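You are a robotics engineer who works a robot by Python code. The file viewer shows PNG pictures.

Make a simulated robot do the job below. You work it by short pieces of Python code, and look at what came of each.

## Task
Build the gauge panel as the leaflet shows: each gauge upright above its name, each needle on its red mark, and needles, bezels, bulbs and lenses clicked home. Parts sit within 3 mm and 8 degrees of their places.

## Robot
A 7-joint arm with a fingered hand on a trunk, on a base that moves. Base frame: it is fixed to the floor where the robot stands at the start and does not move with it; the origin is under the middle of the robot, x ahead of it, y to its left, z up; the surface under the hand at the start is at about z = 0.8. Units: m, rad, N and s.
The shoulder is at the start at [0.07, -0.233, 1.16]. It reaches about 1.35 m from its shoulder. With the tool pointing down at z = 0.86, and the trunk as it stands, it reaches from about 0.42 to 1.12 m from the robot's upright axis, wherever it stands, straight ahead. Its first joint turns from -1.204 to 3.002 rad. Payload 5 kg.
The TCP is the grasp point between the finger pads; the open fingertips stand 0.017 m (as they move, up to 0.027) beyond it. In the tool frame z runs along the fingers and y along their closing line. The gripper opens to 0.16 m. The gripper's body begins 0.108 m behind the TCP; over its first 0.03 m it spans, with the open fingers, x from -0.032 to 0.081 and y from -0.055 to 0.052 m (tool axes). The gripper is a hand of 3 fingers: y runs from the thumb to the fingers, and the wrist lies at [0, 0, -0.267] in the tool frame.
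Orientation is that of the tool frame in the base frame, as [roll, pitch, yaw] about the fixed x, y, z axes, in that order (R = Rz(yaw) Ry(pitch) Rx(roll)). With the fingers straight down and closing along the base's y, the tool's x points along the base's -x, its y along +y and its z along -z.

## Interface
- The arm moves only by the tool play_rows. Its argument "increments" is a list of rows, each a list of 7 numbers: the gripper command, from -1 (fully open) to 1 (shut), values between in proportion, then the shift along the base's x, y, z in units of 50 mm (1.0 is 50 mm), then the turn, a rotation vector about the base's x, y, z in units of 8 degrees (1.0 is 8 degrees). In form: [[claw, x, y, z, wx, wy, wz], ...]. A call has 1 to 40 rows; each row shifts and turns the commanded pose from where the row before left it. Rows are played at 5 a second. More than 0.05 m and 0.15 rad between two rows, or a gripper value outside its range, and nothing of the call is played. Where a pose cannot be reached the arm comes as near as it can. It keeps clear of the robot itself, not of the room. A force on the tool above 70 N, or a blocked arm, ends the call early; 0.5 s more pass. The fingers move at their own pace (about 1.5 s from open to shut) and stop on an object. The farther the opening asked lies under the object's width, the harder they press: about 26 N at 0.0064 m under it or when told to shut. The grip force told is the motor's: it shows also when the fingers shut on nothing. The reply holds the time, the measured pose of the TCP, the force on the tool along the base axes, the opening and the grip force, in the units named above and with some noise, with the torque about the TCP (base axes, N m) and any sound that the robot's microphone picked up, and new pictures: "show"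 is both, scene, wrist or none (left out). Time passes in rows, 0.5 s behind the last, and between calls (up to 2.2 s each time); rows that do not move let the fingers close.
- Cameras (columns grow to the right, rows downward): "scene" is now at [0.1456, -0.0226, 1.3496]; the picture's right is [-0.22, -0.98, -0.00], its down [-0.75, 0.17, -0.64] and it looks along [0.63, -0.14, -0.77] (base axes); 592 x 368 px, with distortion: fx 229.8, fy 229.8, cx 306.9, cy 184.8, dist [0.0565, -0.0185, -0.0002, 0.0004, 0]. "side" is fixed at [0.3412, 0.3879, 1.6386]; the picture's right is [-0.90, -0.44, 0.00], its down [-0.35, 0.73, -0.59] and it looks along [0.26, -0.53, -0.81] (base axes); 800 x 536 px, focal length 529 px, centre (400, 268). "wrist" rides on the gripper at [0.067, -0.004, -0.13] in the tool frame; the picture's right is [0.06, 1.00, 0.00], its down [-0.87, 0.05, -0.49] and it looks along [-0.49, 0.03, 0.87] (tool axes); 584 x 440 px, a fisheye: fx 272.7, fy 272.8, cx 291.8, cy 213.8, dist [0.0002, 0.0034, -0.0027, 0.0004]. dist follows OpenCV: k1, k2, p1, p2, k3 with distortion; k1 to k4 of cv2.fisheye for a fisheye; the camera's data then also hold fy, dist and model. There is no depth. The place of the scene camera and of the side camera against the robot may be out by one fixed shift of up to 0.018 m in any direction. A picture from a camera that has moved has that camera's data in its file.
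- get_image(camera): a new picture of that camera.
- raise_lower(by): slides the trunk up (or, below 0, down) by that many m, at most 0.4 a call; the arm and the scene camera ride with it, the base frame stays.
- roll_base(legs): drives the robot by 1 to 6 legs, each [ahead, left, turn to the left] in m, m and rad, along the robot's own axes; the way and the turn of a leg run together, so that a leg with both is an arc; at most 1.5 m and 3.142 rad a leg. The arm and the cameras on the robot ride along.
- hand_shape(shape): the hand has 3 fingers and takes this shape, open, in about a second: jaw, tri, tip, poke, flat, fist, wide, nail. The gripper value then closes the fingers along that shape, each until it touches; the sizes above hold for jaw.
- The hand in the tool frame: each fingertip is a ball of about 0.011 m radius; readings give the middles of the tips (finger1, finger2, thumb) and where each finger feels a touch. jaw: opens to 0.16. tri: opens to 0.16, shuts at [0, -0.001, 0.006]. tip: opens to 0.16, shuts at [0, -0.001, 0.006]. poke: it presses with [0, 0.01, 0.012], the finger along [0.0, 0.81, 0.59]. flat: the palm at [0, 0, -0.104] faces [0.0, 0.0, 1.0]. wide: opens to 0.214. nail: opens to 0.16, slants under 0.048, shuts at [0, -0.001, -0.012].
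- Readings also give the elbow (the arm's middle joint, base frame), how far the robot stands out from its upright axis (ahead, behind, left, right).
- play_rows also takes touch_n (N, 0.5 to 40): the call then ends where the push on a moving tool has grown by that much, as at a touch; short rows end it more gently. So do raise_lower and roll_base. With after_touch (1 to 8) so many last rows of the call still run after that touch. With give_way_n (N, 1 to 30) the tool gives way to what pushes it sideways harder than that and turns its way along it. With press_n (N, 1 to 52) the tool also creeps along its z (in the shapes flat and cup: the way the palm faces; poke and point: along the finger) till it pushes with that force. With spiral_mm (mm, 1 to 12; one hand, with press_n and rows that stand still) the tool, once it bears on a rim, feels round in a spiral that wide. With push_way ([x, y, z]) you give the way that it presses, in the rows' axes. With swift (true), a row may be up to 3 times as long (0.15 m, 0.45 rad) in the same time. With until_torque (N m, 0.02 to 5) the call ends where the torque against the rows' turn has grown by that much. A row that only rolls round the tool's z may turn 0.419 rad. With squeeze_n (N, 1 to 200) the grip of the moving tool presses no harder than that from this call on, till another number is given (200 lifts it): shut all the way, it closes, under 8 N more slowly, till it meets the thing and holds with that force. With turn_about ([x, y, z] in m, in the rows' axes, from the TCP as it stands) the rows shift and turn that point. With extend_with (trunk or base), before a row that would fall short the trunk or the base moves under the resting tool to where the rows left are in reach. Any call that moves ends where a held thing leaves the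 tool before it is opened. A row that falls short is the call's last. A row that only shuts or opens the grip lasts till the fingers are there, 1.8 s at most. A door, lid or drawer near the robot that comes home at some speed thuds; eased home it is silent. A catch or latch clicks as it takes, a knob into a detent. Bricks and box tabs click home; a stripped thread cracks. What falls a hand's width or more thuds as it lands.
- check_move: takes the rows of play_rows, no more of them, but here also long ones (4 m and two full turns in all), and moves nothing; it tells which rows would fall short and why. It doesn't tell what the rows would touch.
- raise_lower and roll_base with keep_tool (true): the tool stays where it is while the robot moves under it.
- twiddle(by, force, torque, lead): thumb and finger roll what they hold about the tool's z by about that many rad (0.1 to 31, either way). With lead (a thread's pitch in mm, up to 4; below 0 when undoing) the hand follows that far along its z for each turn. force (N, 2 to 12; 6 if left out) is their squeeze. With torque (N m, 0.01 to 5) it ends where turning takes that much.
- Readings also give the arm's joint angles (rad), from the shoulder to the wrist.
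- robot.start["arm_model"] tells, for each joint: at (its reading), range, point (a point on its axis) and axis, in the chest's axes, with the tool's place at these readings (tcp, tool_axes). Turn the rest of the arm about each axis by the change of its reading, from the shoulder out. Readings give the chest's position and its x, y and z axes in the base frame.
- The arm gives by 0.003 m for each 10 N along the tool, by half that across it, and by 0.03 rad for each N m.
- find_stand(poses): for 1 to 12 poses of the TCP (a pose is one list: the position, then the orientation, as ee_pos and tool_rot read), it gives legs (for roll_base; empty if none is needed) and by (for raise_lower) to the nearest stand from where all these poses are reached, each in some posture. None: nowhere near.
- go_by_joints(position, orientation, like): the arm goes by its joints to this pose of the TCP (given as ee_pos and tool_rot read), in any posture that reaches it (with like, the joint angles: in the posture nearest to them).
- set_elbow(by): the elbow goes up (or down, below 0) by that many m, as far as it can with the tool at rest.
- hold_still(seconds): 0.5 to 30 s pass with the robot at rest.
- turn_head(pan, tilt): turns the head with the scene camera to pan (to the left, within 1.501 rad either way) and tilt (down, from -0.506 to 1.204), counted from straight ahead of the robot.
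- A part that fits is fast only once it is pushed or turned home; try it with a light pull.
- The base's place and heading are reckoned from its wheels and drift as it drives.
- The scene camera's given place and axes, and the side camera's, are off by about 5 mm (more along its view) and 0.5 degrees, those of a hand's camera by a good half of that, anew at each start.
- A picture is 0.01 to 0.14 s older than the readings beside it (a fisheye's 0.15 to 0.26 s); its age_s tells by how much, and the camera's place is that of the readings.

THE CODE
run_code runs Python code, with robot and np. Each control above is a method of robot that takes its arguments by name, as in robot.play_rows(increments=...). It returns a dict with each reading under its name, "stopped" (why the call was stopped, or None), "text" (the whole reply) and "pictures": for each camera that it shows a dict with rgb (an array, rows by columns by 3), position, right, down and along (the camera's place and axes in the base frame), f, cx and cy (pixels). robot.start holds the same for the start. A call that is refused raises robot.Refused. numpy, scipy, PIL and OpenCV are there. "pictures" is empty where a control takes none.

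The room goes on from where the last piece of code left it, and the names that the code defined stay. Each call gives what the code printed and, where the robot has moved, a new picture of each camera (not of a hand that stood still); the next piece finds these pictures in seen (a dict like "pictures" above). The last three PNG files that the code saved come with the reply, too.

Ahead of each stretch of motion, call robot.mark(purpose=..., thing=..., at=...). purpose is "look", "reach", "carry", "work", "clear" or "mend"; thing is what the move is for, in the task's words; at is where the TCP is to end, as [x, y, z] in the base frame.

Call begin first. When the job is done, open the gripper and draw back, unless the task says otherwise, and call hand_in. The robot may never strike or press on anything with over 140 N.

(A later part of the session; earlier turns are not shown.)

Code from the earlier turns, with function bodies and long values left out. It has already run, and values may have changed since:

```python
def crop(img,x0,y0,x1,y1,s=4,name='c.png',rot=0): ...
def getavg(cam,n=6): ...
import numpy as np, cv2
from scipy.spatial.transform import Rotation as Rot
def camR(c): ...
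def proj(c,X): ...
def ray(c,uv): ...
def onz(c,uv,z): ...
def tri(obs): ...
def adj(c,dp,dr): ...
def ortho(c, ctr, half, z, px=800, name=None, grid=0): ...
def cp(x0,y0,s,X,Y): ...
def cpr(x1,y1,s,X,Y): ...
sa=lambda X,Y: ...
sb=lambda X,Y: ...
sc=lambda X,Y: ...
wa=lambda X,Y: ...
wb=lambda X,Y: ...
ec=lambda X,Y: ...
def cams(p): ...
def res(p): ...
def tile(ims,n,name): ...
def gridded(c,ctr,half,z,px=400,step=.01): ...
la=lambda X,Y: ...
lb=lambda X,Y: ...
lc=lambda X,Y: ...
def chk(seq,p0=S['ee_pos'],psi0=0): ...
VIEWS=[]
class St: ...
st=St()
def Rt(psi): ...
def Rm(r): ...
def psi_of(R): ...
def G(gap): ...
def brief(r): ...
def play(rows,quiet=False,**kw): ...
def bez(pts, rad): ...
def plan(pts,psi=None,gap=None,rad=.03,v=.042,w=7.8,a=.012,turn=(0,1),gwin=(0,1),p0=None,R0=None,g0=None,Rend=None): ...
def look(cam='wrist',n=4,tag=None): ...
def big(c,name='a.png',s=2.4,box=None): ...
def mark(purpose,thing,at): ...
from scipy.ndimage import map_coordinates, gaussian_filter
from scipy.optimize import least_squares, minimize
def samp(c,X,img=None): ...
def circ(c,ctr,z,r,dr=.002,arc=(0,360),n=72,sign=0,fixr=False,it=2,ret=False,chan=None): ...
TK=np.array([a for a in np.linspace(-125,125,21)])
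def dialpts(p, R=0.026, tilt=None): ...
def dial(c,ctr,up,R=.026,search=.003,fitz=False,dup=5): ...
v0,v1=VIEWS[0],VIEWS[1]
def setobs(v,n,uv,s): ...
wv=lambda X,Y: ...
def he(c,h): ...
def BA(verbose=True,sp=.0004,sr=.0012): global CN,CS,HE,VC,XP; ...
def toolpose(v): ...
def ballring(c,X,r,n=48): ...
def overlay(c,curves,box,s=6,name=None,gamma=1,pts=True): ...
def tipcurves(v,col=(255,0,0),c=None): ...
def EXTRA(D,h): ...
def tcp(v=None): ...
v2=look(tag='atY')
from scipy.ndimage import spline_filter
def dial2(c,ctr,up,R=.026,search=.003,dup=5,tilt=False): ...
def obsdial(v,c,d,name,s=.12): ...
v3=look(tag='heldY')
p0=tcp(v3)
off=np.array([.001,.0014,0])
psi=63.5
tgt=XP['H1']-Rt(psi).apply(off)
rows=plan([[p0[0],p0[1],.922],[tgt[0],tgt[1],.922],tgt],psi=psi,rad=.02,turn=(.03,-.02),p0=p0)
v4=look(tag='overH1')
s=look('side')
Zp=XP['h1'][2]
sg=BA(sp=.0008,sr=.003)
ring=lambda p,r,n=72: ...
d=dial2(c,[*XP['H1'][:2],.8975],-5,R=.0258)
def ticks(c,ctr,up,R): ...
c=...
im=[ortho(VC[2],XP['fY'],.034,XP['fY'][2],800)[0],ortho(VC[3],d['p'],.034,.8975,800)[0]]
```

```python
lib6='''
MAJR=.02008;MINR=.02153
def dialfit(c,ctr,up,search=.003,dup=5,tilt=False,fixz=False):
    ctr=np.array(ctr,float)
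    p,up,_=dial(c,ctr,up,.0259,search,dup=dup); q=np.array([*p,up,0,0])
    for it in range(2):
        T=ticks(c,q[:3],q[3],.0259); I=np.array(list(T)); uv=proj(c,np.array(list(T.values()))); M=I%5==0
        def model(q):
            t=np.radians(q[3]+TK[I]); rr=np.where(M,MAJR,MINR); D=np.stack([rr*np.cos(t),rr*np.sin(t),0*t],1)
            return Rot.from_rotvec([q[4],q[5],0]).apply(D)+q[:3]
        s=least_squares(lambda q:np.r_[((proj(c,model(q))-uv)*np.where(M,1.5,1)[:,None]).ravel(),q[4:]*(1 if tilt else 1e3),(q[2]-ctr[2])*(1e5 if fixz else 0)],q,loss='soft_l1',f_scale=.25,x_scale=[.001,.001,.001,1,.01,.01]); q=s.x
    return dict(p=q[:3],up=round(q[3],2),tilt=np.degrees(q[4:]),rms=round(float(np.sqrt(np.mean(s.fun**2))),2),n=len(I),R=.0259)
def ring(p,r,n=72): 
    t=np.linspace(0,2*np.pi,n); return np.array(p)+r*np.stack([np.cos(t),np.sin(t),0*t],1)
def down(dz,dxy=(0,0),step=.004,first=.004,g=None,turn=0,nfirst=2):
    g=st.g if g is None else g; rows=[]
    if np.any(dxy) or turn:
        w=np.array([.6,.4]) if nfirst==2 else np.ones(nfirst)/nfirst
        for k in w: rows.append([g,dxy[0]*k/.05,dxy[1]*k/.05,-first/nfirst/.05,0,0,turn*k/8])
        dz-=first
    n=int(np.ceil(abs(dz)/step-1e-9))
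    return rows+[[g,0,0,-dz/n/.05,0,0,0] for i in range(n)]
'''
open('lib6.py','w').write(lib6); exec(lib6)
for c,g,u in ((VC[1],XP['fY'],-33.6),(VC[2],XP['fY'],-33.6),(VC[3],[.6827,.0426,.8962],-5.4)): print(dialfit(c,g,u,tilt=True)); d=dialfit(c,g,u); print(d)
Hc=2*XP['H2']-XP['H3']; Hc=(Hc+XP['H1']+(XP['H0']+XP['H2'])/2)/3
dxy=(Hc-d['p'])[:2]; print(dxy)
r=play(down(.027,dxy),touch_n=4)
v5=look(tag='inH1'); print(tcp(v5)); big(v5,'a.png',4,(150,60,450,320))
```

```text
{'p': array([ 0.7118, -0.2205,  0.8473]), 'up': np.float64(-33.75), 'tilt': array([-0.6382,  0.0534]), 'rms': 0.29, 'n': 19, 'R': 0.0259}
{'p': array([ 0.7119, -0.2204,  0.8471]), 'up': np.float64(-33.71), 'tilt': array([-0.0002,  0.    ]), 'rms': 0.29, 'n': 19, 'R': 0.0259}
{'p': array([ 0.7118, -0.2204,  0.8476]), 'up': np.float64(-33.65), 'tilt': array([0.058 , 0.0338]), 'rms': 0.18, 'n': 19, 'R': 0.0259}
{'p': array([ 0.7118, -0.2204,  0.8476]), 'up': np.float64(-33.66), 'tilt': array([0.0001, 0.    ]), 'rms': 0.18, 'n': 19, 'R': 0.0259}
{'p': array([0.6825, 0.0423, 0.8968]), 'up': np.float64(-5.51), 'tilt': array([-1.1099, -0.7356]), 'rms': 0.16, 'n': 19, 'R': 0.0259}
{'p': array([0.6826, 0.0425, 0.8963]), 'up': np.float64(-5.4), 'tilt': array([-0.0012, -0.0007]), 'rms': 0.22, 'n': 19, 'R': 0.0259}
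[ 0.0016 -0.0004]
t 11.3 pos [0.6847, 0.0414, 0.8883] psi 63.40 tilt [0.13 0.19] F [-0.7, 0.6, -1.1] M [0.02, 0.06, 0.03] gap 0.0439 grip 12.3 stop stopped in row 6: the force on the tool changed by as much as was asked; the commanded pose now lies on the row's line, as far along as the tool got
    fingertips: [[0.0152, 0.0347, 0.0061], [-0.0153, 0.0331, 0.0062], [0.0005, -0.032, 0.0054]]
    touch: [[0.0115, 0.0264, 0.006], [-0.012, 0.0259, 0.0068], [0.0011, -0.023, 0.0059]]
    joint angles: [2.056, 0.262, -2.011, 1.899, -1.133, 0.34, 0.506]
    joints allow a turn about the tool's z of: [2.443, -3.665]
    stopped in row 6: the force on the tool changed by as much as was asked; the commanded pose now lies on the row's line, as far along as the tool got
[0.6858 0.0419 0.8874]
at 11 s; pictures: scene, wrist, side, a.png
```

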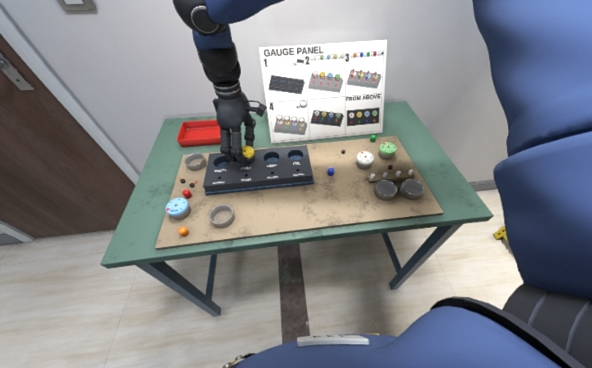

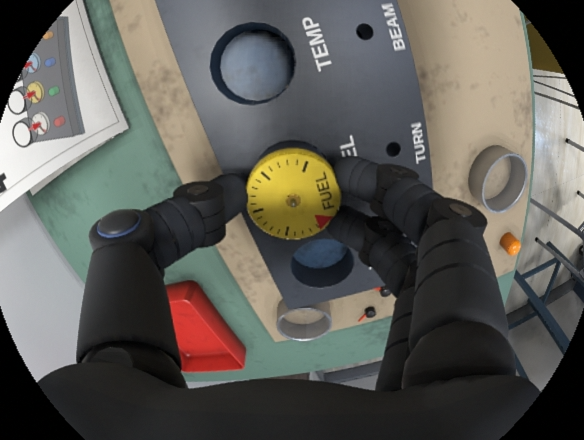

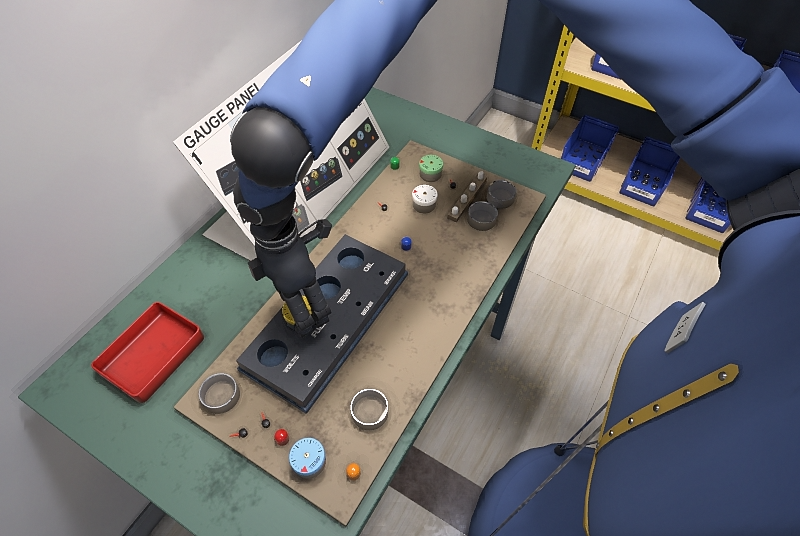

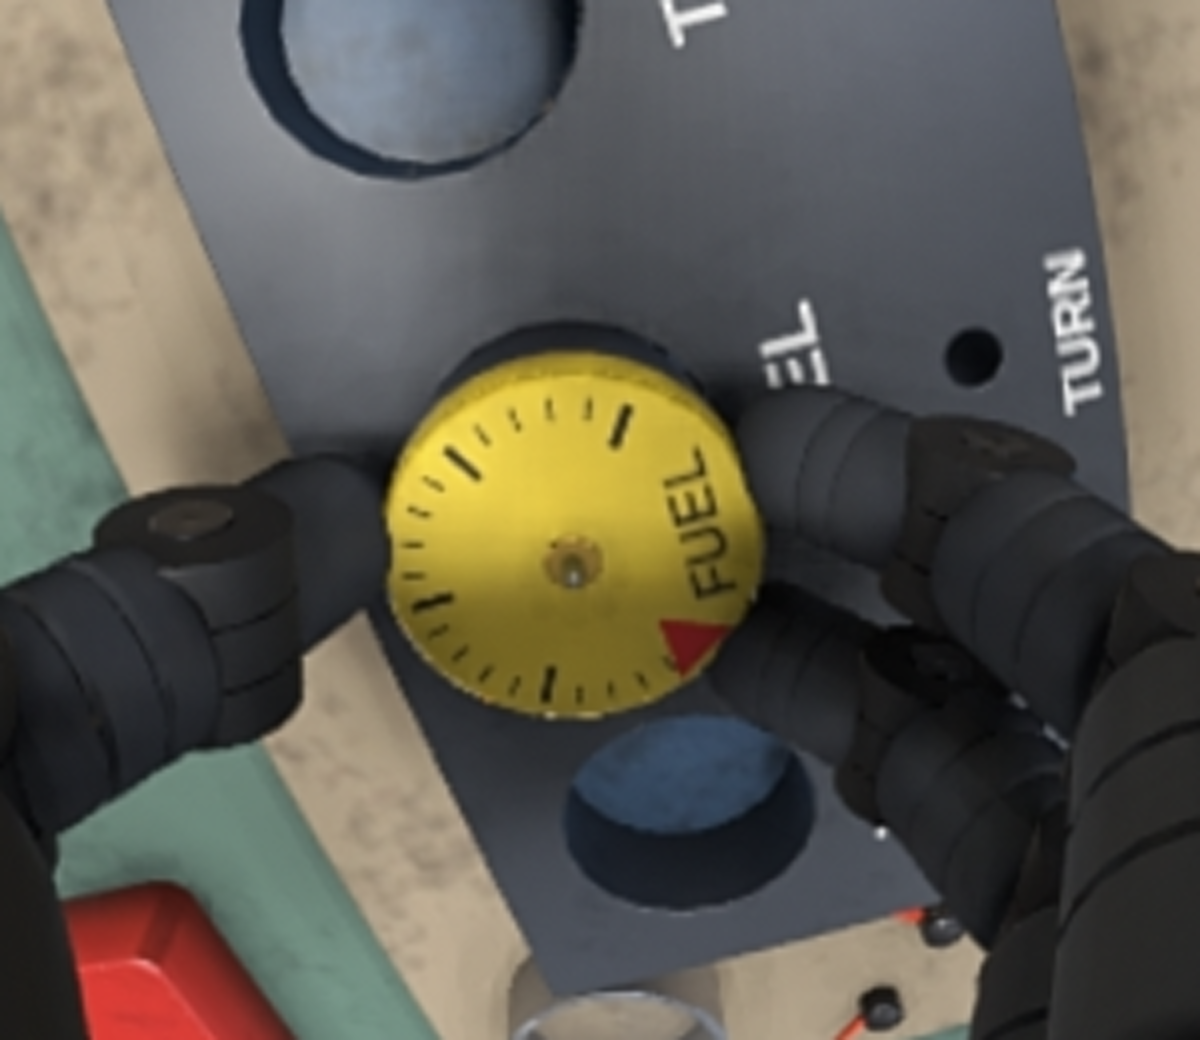

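```python
lib7='''
def panel_model():
    global PM
    ns=['H%d'%i for i in range(4)]+['h%d'%i for i in range(4)]
    def m(q):
        e=np.array([np.cos(q[2]),np.sin(q[2])]); n=np.array([e[1],-e[0]])
        return np.array([q[:2]+n*q[3]*(i%4-1.5)-e*q[4]*(i//4) for i in range(8)])
    s=least_squares(lambda q:(m(q)-np.array([XP[n][:2] for n in ns])).ravel(),[.68,0,-.09,.075,.067])
    z=np.mean([XP[n][2] for n in ns]); PM={n:np.array([*p,z]) for n,p in zip(ns,m(s.x))}; PM['yaw']=np.degrees(s.x[2]); PM['z']=z
    print('panel',s.x,PM['yaw'],z,np.abs(s.fun).max())
RH=.0249;Rh=.0049
def locate(v,feats,c=None,verbose=True,extra=None,sp=.002,sr=.004):
    # feats: names of panel circles, or (name, arc)
    c0=he(v,HE); c=c or c0; q=np.zeros(6)
    for it in range(2):
        Es=[]
        for f in feats:
            n,arc=(f,(0,360)) if isinstance(f,str) else f
            r0=RH if n[0]=='H' else Rh
            p,rr,e,E=circ(c,PM[n],PM['z'],r0,.004 if it==0 else .0015,sign=1,arc=arc,fixr=arc!=(0,360),ret=True,n=72 if n[0]=='H' else 24,it=3 if it==0 else 1)
            Es.append((n,r0,proj(c,np.c_[E,np.full(len(E),PM['z'])]),arc==(0,360)))
        def res(q):
            cc=adj(c0,q[:3],q[3:6]); r=[q[:3]/sp,q[3:6]/sr]
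            for n,r0,uv,full in Es:
                e=np.linalg.norm(onz(cc,uv,PM['z'])[:,:2]-PM[n][:2],axis=1)-r0
                if n[0]=='h' and full: e=e-np.median(e)
                r.append(e/.00025)
            if extra: r+=[(proj(cc,X)[0]-uv)/s for X,uv,s in extra]
            return np.concatenate(r)
        s=least_squares(res,q,loss='soft_l1',x_scale=.001); q=s.x; c=adj(c0,q[:3],q[3:6])
    if verbose: print('locate',q*1000,'med',np.median(np.abs(s.fun[6:]))*.25)
    return c
def tcpc(c,v):
    # TCP as it follows from a located camera
    c0=he(v,HE); p,R=toolpose(v); D=camR(c)@camR(c0).T
    return c['position']+D@(p-c0['position']),D@R
'''
open('lib7.py','w').write(lib7); exec(lib7)
panel_model()
for v in (v4,v5):
    c=locate(v,['H2','h2','h1',('H0',(30,150))])
    d=dialfit(c,[.684,.042,tcp(v)[2]-.002],-5.4,tilt=True); print(d); d=dialfit(c,d['p'],-5.4); print(d,d['p']-PM['H1'],tcpc(c,v)[0])
overlay(c,[(ring(PM['H1'],RH),(255,0,0)),(ring(d['p']-[0,0,.035],.024),(0,255,0)),(ring(d['p']-[0,0,.008],.0258),(0,0,255))],(230,120,350,200),12,'a.png',.45);
overlay(c,[],(230,120,350,200),12,'b.png',.45);
dd=dialfit(VC[2],XP['fY'],-33.6)
overlay(VC[2],[(ring(dd['p']-[0,0,.035],.024),(0,255,0)),(ring(dd['p']-[0,0,.008],.0258),(0,0,255))],(230,120,350,200),12,'c.png',.6);
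```

```text
panel [ 0.6808  0.0044 -0.0906  0.0756  0.0678] -5.191262837976033 0.852113242383119 0.00016511333051438815
locate [-0.4341 -0.4318  0.0638  1.6199  4.8083  0.8447] med 0.09902962109871287
{'p': array([0.6827, 0.0421, 0.8967]), 'up': np.float64(-5.56), 'tilt': array([-1.0398, -0.6062]), 'rms': 0.17, 'n': 19, 'R': 0.0259}
{'p': array([0.6828, 0.0423, 0.8962]), 'up': np.float64(-5.46), 'tilt': array([-0.0012, -0.0006]), 'rms': 0.21, 'n': 19, 'R': 0.0259} [-0.0014  0.0003  0.0441] [0.6845 0.0409 0.8992]
locate [ 1.1078 -1.0492 -0.523   0.2071  5.476   1.1613] med 0.09927880966864719
{'p': array([0.6842, 0.0423, 0.8839]), 'up': np.float64(-5.68), 'tilt': array([-1.2157, -0.9   ]), 'rms': 0.17, 'n': 19, 'R': 0.0259}
{'p': array([0.6844, 0.0425, 0.8835]), 'up': np.float64(-5.52), 'tilt': array([-0.0012, -0.0007]), 'rms': 0.24, 'n': 19, 'R': 0.0259} [0.0002 0.0005 0.0313] [0.6862 0.0409 0.8867]
at 11 s; pictures: a.png, b.png, c.png
```

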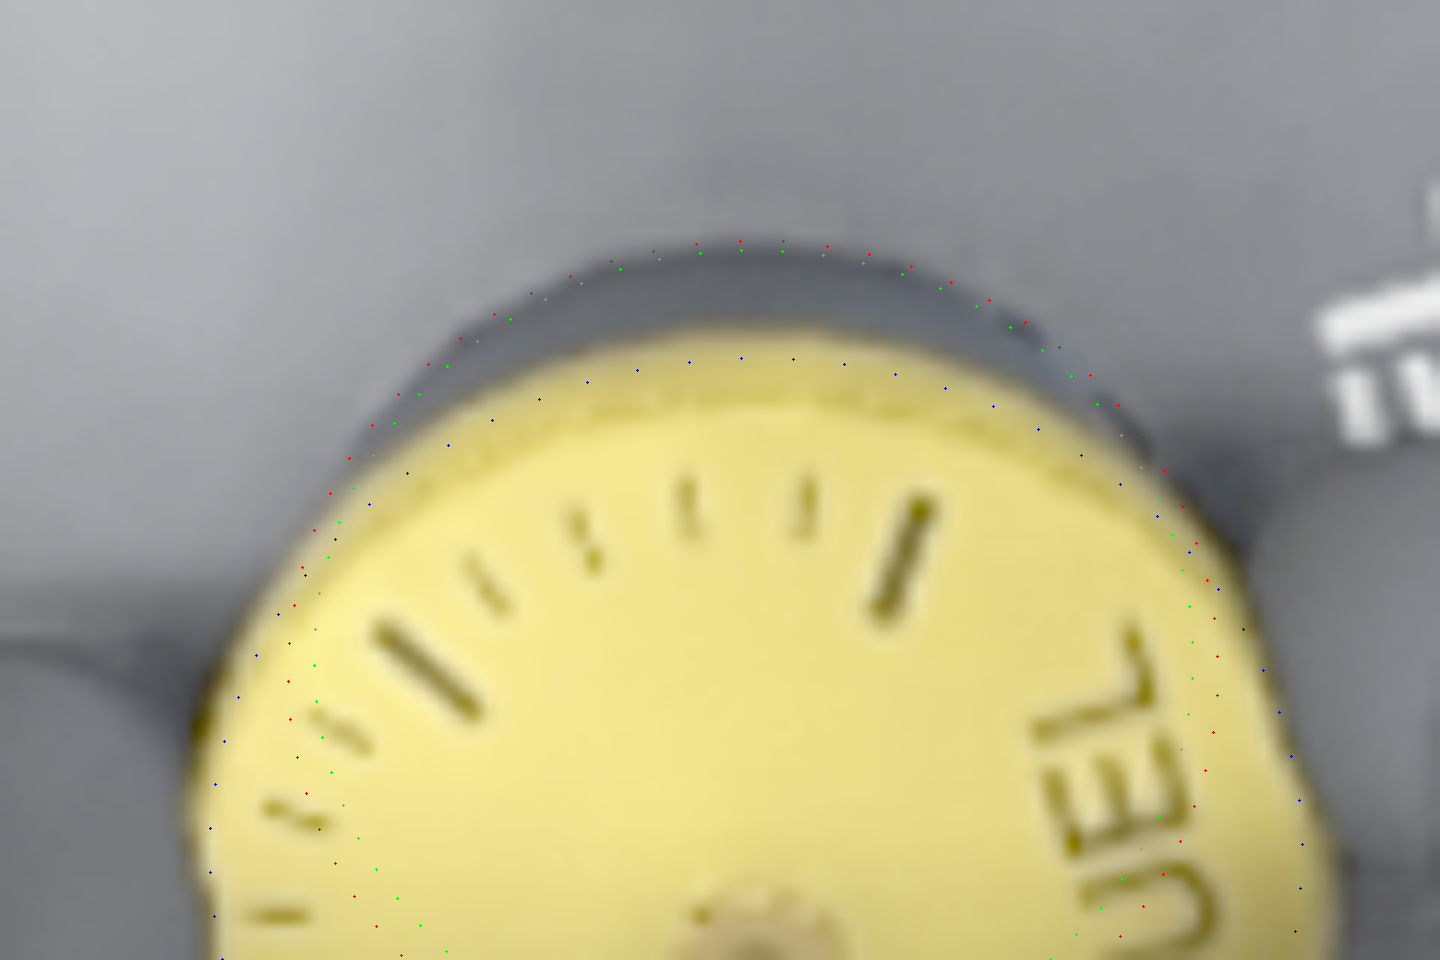

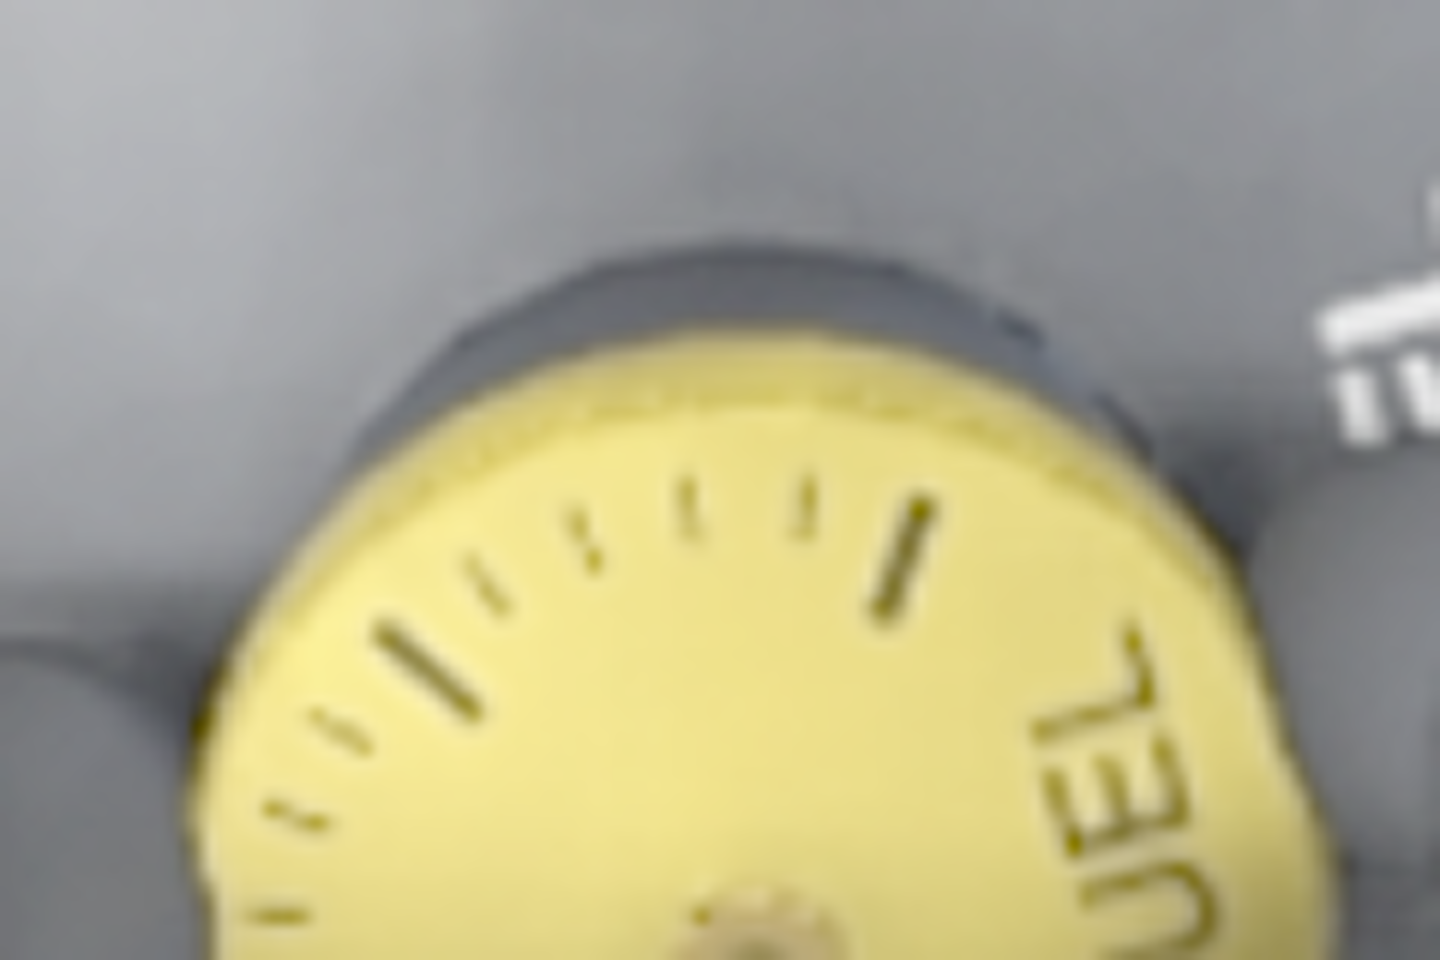

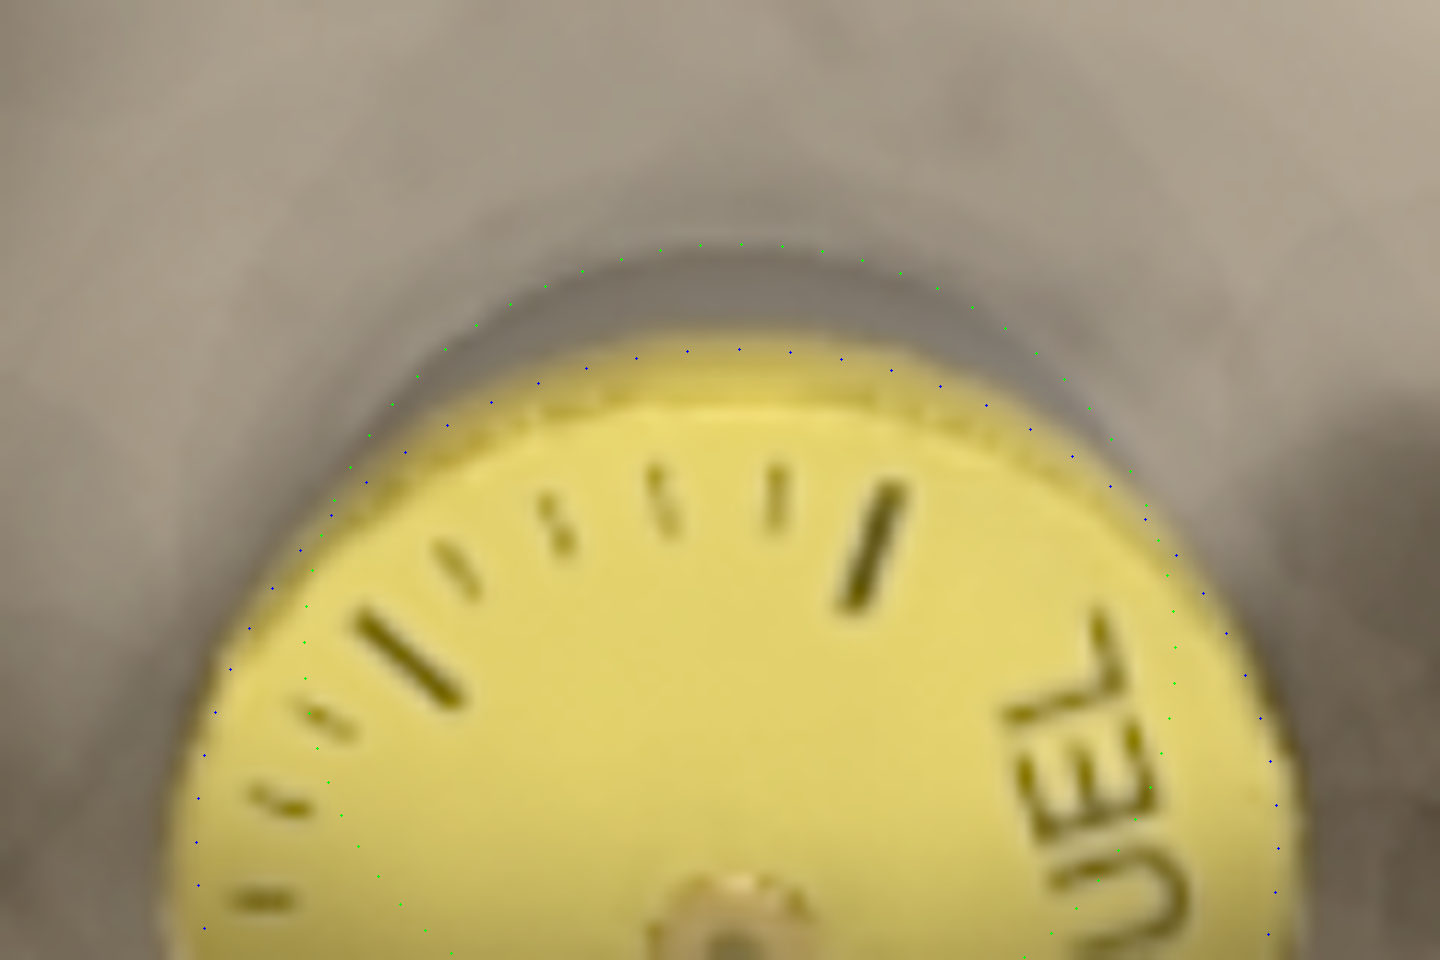

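```python
r=play(down(.016,(-.0006,.0005),step=.003,first=.001),touch_n=5)
v6=look(tag='inH1b'); print(tcp(v6))
c=locate(v6,['H2','h2','h1',('H0',(30,150))])
d=dialfit(c,[.684,.042,tcp(v6)[2]-.003],-5.4,tilt=True); print(d,d['p']-PM['H1'],tcpc(c,v6)[0])
```

```text
t 13.0 pos [0.6836, 0.0404, 0.8731] psi 63.40 tilt [0.13 0.19] F [0.4, 1.6, -1.0] M [0.04, -0.01, -0.04] gap 0.0436 grip 11.5 stop None
    fingertips: [[0.0151, 0.0332, 0.0056], [-0.0153, 0.0331, 0.0062], [0.0003, -0.0327, 0.0051]]
    touch: [[0.0115, 0.0257, 0.006], [-0.0125, 0.0254, 0.0072], [-0.0002, -0.0226, 0.0038]]
    joint angles: [2.037, 0.26, -2.018, 1.901, -1.126, 0.318, 0.508]
    joints allow a turn about the tool's z of: [2.443, -3.665]
[0.6851 0.0412 0.8727]
locate [ 0.9638 -0.3718  0.1908 -0.636   3.9613 -1.7832] med 0.10136565465682068
{'p': array([0.6844, 0.0419, 0.8697]), 'up': np.float64(-5.65), 'tilt': array([-0.7983, -0.7194]), 'rms': 0.18, 'n': 19, 'R': 0.0259} [ 0.0002 -0.0002  0.0175] [0.6857 0.0407 0.8727]
at 13 s; pictures: scene, wrist, side
```

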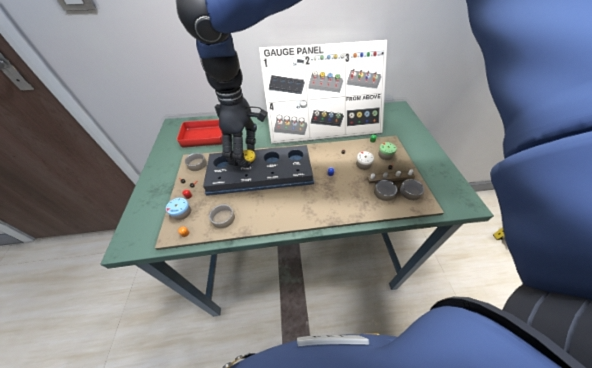

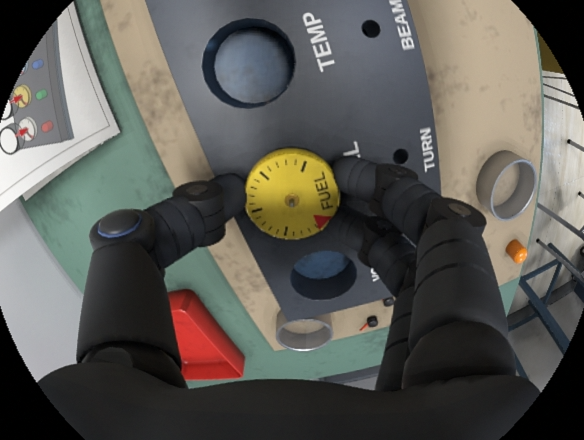

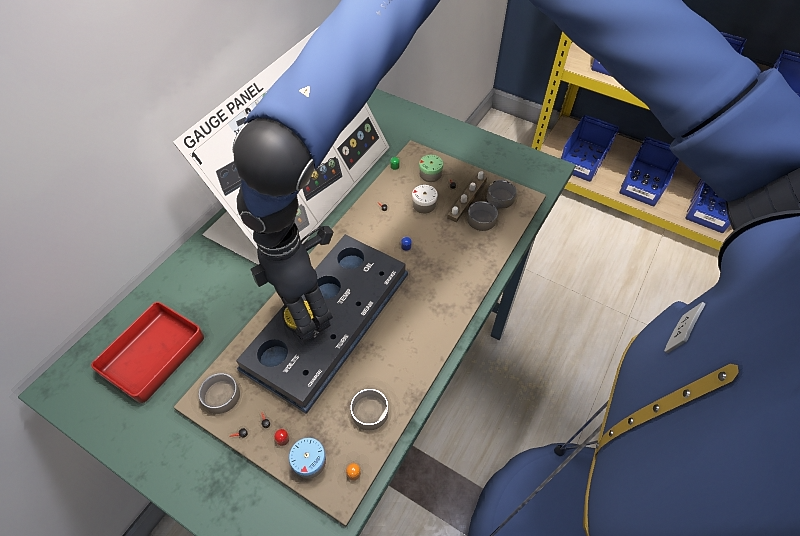

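```python
r=play(down(.009,step=.0015),touch_n=3)
v7=look(tag='inH1c'); print(tcp(v7))
c=locate(v7,['H2','h2','h1',('H0',(30,150))])
d=dialfit(c,[.684,.042,tcp(v7)[2]-.003],-5.4,tilt=True); print(d,d['p']-PM['H1'],tcpc(c,v7)[0])
```

```text
t 14.0 pos [0.6837, 0.0406, 0.873] psi 63.40 tilt [0.13 0.19] F [-0.2, 0.3, 1.3] M [-0.01, 0.01, -0.05] gap 0.0436 grip 12.4 stop stopped in row 2: the force on the tool changed by as much as was asked; the commanded pose now lies on the row's line, as far along as the tool got
    fingertips: [[0.0151, 0.0332, 0.0056], [-0.0153, 0.0331, 0.0062], [0.0003, -0.0327, 0.0051]]
    touch: [[0.0113, 0.0265, 0.0075], [-0.0128, 0.0264, 0.0073], [-0.0002, -0.0258, 0.0062]]
    joint angles: [2.035, 0.258, -2.018, 1.899, -1.127, 0.318, 0.506]
    joints allow a turn about the tool's z of: [2.443, -3.665]
    stopped in row 2: the force on the tool changed by as much as was asked; the commanded pose now lies on the row's line, as far along as the tool got
[0.6853 0.0414 0.8726]
locate [ 1.2311 -0.2783 -0.9029 -0.8684  5.7559 -2.0311] med 0.09366557164345451
{'p': array([0.6846, 0.042 , 0.8684]), 'up': np.float64(-5.67), 'tilt': array([-0.7129, -0.3876]), 'rms': 0.2, 'n': 19, 'R': 0.0259} [ 0.0004 -0.      0.0163] [0.6859 0.0409 0.8715]
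at 14 s; pictures: scene, wrist, side
```

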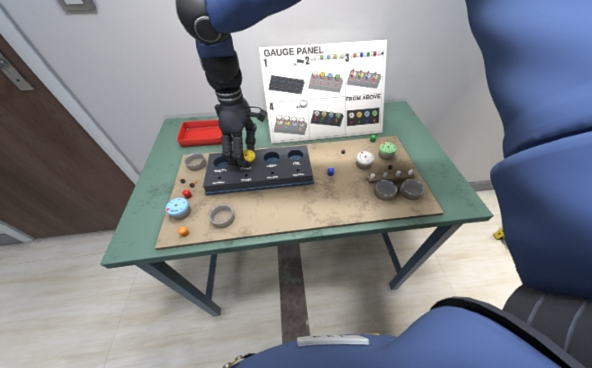

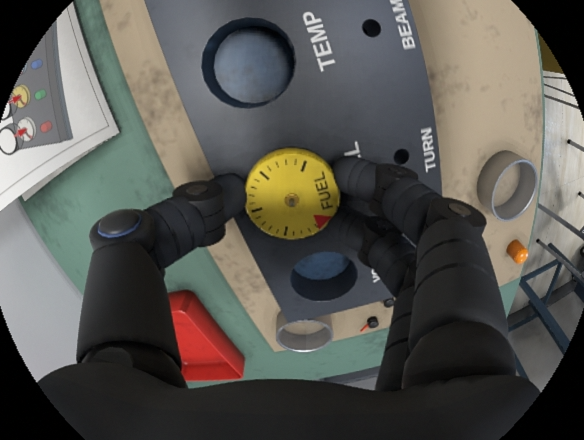

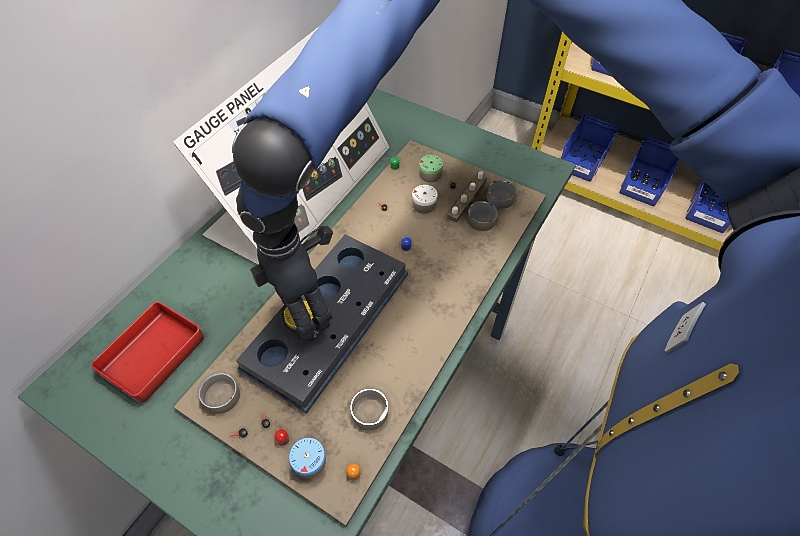

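```python
mark('clear','FUEL gauge',[.685,.041,.905])
g=G(.066)
r=play([[G(.056),0,0,.0005/.05,0,0,0],[g,0,0,.001/.05,0,0,0],[g,0,0,.004/.05,0,0,0],[g,0,0,.012/.05,0,0,0],[G(.072),0,0,.014/.05,0,0,0]])
v8=look(tag='afterY'); print(tcp(v8))
c=locate(v8,['H2','h2','h1',('H0',(30,150))])
d=dialfit(c,[.684,.042,.864],-5.4,tilt=True); print(d,d['p']-PM['H1'],tcpc(c,v8)[0])
d=dialfit(c,d['p'],-5.4); print(d,d['p']-PM['H1'])
s=look('side'); crop(s['rgb'],240,250,380,380,8,'b.png');
```

```text
t 16.0 pos [0.6836, 0.0408, 0.9027] psi 63.29 tilt [0.26 0.19] F [-0.5, 1.0, 0.4] M [0.0, -0.01, -0.01] gap 0.0713 grip 0.1 stop None
    fingertips: [[0.0144, 0.0465, 0.0058], [-0.015, 0.0457, 0.0061], [0.0007, -0.0467, 0.0052]]
    joint angles: [2.068, 0.269, -1.993, 1.899, -1.152, 0.356, 0.501]
    joints allow a turn about the tool's z of: [2.443, -3.665]
[0.6867 0.0414 0.9033]
locate [-0.4996 -0.8682 -1.6601  0.6125  5.3511  1.374 ] med 0.08494411715294424
{'p': array([0.6844, 0.0418, 0.8621]), 'up': np.float64(-5.84), 'tilt': array([-0.6823,  0.2356]), 'rms': 0.22, 'n': 19, 'R': 0.0259} [ 0.0001 -0.0002  0.01  ] [0.6854 0.0407 0.9016]
{'p': array([0.6845, 0.042 , 0.8616]), 'up': np.float64(-5.83), 'tilt': array([-0.0003,  0.0001]), 'rms': 0.23, 'n': 19, 'R': 0.0259} [ 0.0002 -0.      0.0095]
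at 16 s; pictures: scene, wrist, side, b.png
```

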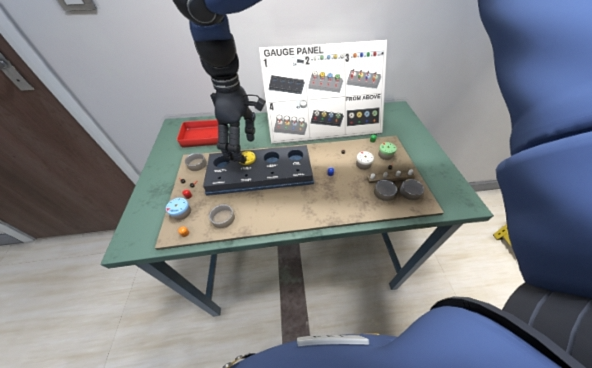

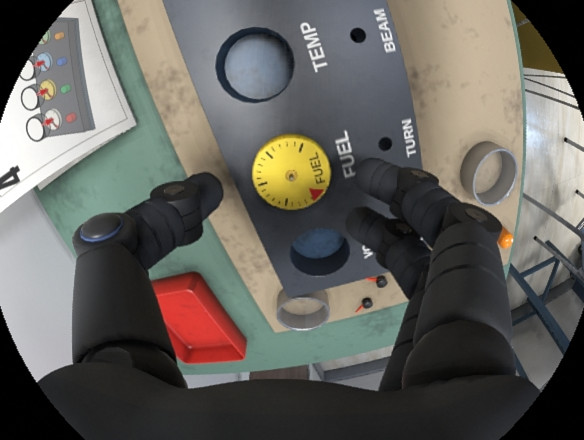

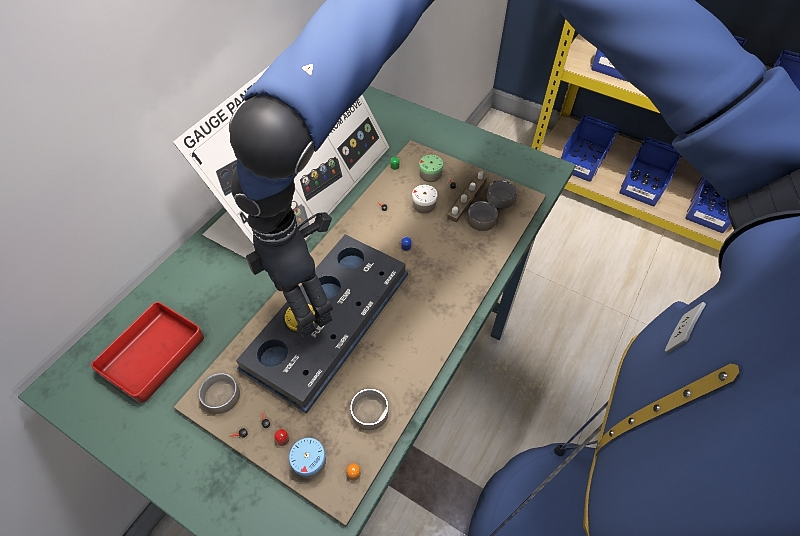

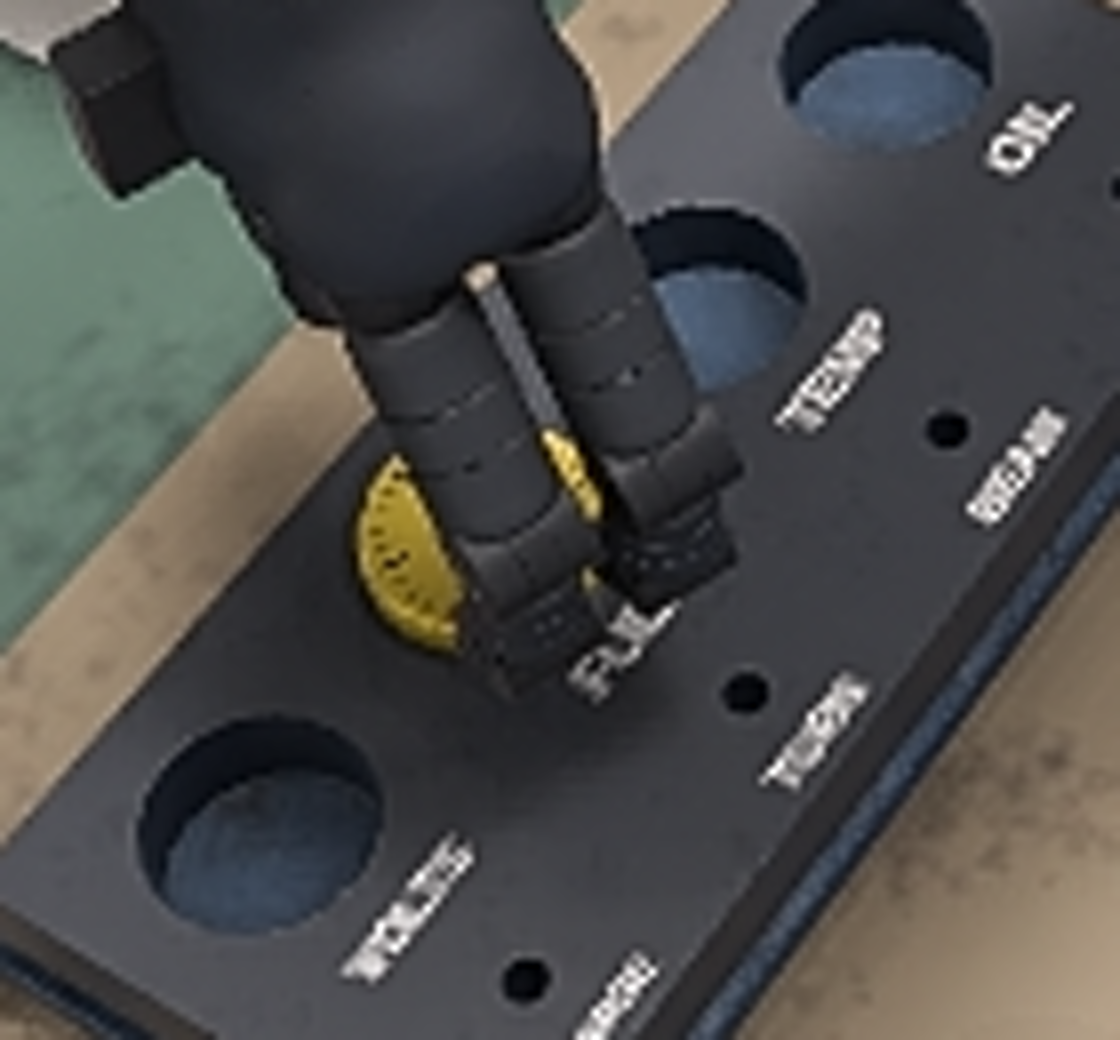

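```python
def cur():
    v=look(n=1); VIEWS.pop(); return (tcp(v)*.6+np.array(st.r['ee_pos'])*.4)
def addpanel(v,c,feats):
    for n in feats:
        p,rr,e=circ(c,PM[n],PM['z'],RH if n[0]=='H' else Rh,.0015,sign=1); setobs(v,n,proj(c,p)[0],.12)
addpanel(v8,c,['H2','h2','h1']); obsdial(v8,c,d,'sY'); 
addpanel(v7,locate(v7,['H2','h2','h1',('H0',(30,150))]),['H2','h2','h1'])
print(XP['gB'],XP['gW'],XP['gG'])
p0=cur(); tgt=np.array([*XP['gB'][:2],.893])
rows=plan([[tgt[0]+.012,tgt[1]-.018,.908],tgt],psi=45,gap=.072,rad=.03,p0=p0)
mark('reach','TEMP gauge',[tgt[0],tgt[1],.85])
r=play(rows)
v9=look(tag='hoverB'); c=he(v9,HE); print(tcp(v9),tgt)
d=dialfit(c,[*XP['gB'][:2],.8473],-12,search=.005,dup=7.5); print(d, d['p']-XP['gB'])
big(v9)
```

```text
locate [ 1.2311 -0.2783 -0.9029 -0.8684  5.7559 -2.0311] med 0.09366557164345451
[0.5546 0.2327 0.8479] [ 0.6172 -0.3237  0.8479] [ 0.6421 -0.4127  0.8479]
t 18.3 pos [0.5527, 0.2341, 0.8937] psi 45.35 tilt [ 0.03 -0.35] F [-0.2, 0.5, -0.3] M [0.03, 0.0, -0.03] gap 0.0715 grip 0.1 stop None
    fingertips: [[0.0144, 0.0465, 0.0058], [-0.015, 0.0457, 0.0061], [0.0007, -0.0467, 0.0052]]
    joint angles: [2.012, -0.042, -1.813, 1.89, -1.19, 0.335, 1.152]
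    joints allow a turn about the tool's z of: [1.92, -4.363]
[0.5552 0.235  0.8938] [0.5546 0.2327 0.893 ]
{'p': array([0.5549, 0.2354, 0.8466]), 'up': np.float64(-12.36), 'tilt': array([-0.0002, -0.0004]), 'rms': 0.29, 'n': 19, 'R': 0.0259} [ 0.0003  0.0027 -0.0014]
at 18 s; pictures: scene, wrist, side, a.png
```

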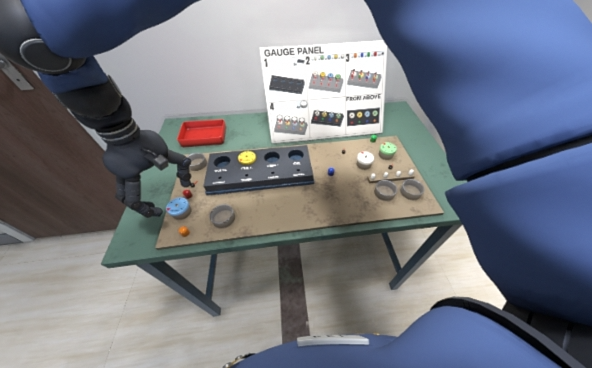

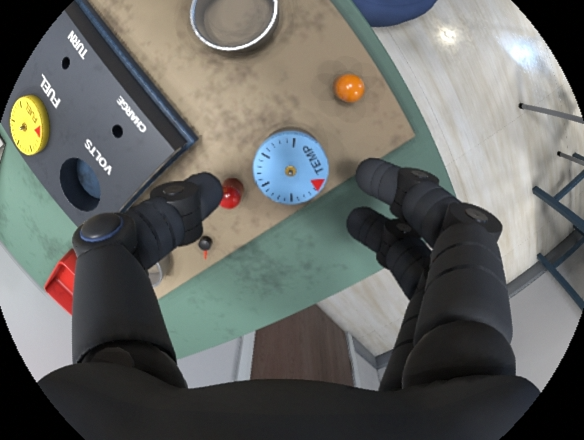

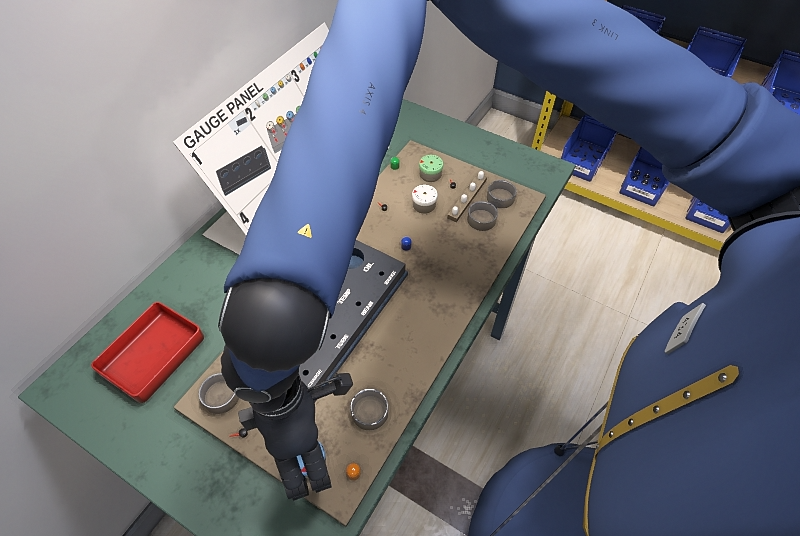

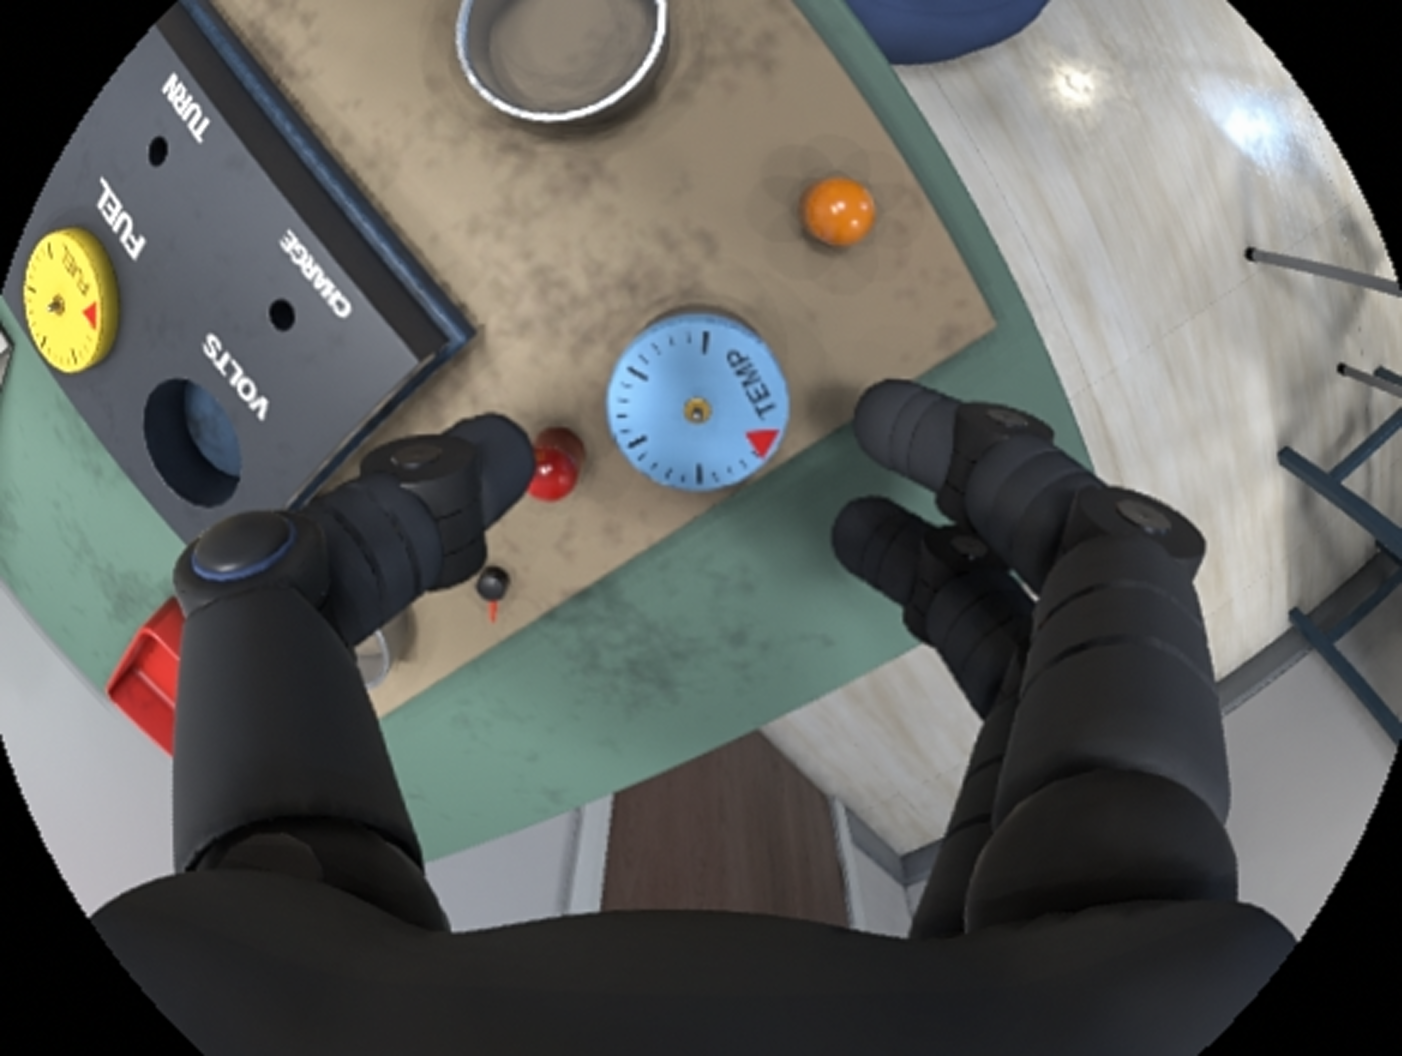

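```python
lib8='''
def grip_gauge(v,d,psi):
    p0=tcp(v); tgt=d['p']-Rt(psi).apply([.0003,.0008,0])+[0,0,.0028]
    rows=plan([tgt],psi=psi,gap=.064,v=.02,a=.008,p0=p0)+[[1,0,0,0,0,0,0],[1,0,0,0,0,0,0]]
    r=play(rows,squeeze_n=12)
    w=look(tag='held'); c=he(w,HE); dd=dialfit(c,d['p'],d['up']); p_,R_=toolpose(w); off=R_.T@(dd['p']-p_)
    print(dd,'in tool',off,'tilt',dialfit(c,d['p'],d['up'],tilt=True)['tilt'])
    ok=.041<r['finger_gap']<.05 and r['finger_force']>8 and -.001<off[2]<.0055
    return w,dd,off,ok
def carry_gauge(w,dd,off,H,name,via=None):
    p0=cur(); psi=psi_of(Rm(st.r))+(PM['yaw']-dd['up'])
    tgt=PM[H]-Rt(psi).apply([off[0],off[1],0]); tgt[2]=PM['z']+.035+off[2]+.007
    pts=[[p0[0],p0[1],.925]]+(via or [])+[[tgt[0],tgt[1],.925],tgt]
    rows=plan(pts,psi=psi,rad=.018,turn=(.03,-.02),p0=p0)
    mark('carry',name,[tgt[0],tgt[1],.872]); play(rows); return look(tag='over'+H)
'''
open('lib8.py','w').write(lib8); exec(lib8)
c=he(v9,HE)
cl=locate(v9,['H0','h0','h1']); addpanel(v9,cl,['H0','h0','h1']); setobs(v9,'gB',proj(c,d['p']+[0,0,.0005])[0],.3); setobs(v9,'pNL',wv(421,361),.5); setobs(v9,'n3',wv(493,582),.5)
obsdial(v9,cl,dialfit(cl,[.6845,.042,.862],-5.8),'sY',.25)
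w,dd,off,ok=grip_gauge(v9,d,45)
if ok:
    v10=carry_gauge(w,dd,off,'H2','TEMP gauge'); big(v10)
    c=locate(v10,['H3','h3','h2']); 
    d=dialfit(c,[*PM['H2'][:2],tcp(v10)[2]-.003],-5.2,tilt=True); print(d,d['p']-PM['H2']); d=dialfit(c,d['p'],-5.2); print(d,d['p']-PM['H2'],tcpc(c,v10)[0])
```

```text
locate [ 0.2816 -2.1647 -1.2532 -2.7019  0.1441  1.0705] med 0.1405289393923209
t 20.9 pos [0.5528, 0.2324, 0.8496] psi 44.78 tilt [-0.02  0.27] F [0.3, -1.1, 0.3] M [-0.02, 0.01, 0.01] gap 0.0445 grip 12.0 stop None
    mean force: [0.03, 0.2, 0.23]
    fingertips: [[0.0146, 0.0323, 0.0058], [-0.0155, 0.0327, 0.0058], [0.0003, -0.0336, 0.0052]]
    touch: [[0.0124, 0.0252, 0.006], [-0.0118, 0.0242, 0.0057], [-0.0009, -0.0241, 0.0047]]
    joint angles: [1.96, -0.049, -1.857, 1.895, -1.155, 0.269, 1.164]
    joints allow a turn about the tool's z of: [1.92, -4.363]
{'p': array([0.5563, 0.2334, 0.846 ]), 'up': np.float64(-12.07), 'tilt': array([-0.0007, -0.0008]), 'rms': 0.21, 'n': 19, 'R': 0.0259} in tool [-0.0003  0.0009  0.0029] tilt [-0.6662 -1.2047]
t 23.9 pos [0.6771, -0.0334, 0.8968] psi 51.71 tilt [-0.23  0.04] F [0.9, -0.2, -1.2] M [-0.01, -0.01, 0.0] gap 0.044 grip 12.7 stop None
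    fingertips: [[0.0146, 0.0323, 0.0058], [-0.0155, 0.0327, 0.0058], [0.0003, -0.0336, 0.0052]]
    touch: [[0.012, 0.0244, 0.0064], [-0.0119, 0.0259, 0.0065], [-0.0011, -0.024, 0.0056]]
    joint angles: [2.059, 0.401, -1.997, 1.981, -1.19, 0.321, 0.642]
    joints allow a turn about the tool's z of: [2.269, -3.84]
locate [ 1.1569 -0.9474  0.4865  3.35    1.6017 -0.9861] med 0.07400858935864216
{'p': array([ 0.677 , -0.0332,  0.8948]), 'up': np.float64(-5.01), 'tilt': array([-1.0155,  0.2678]), 'rms': 0.26, 'n': 19, 'R': 0.0259} [-0.0004  0.0001  0.0427]
{'p': array([ 0.6773, -0.0329,  0.8939]), 'up': np.float64(-4.87), 'tilt': array([-0.0011, -0.0002]), 'rms': 0.3, 'n': 19, 'R': 0.0259} [-0.0001  0.0004  0.0418] [ 0.678  -0.034   0.8968]
at 24 s; pictures: scene, wrist, side, a.png
```

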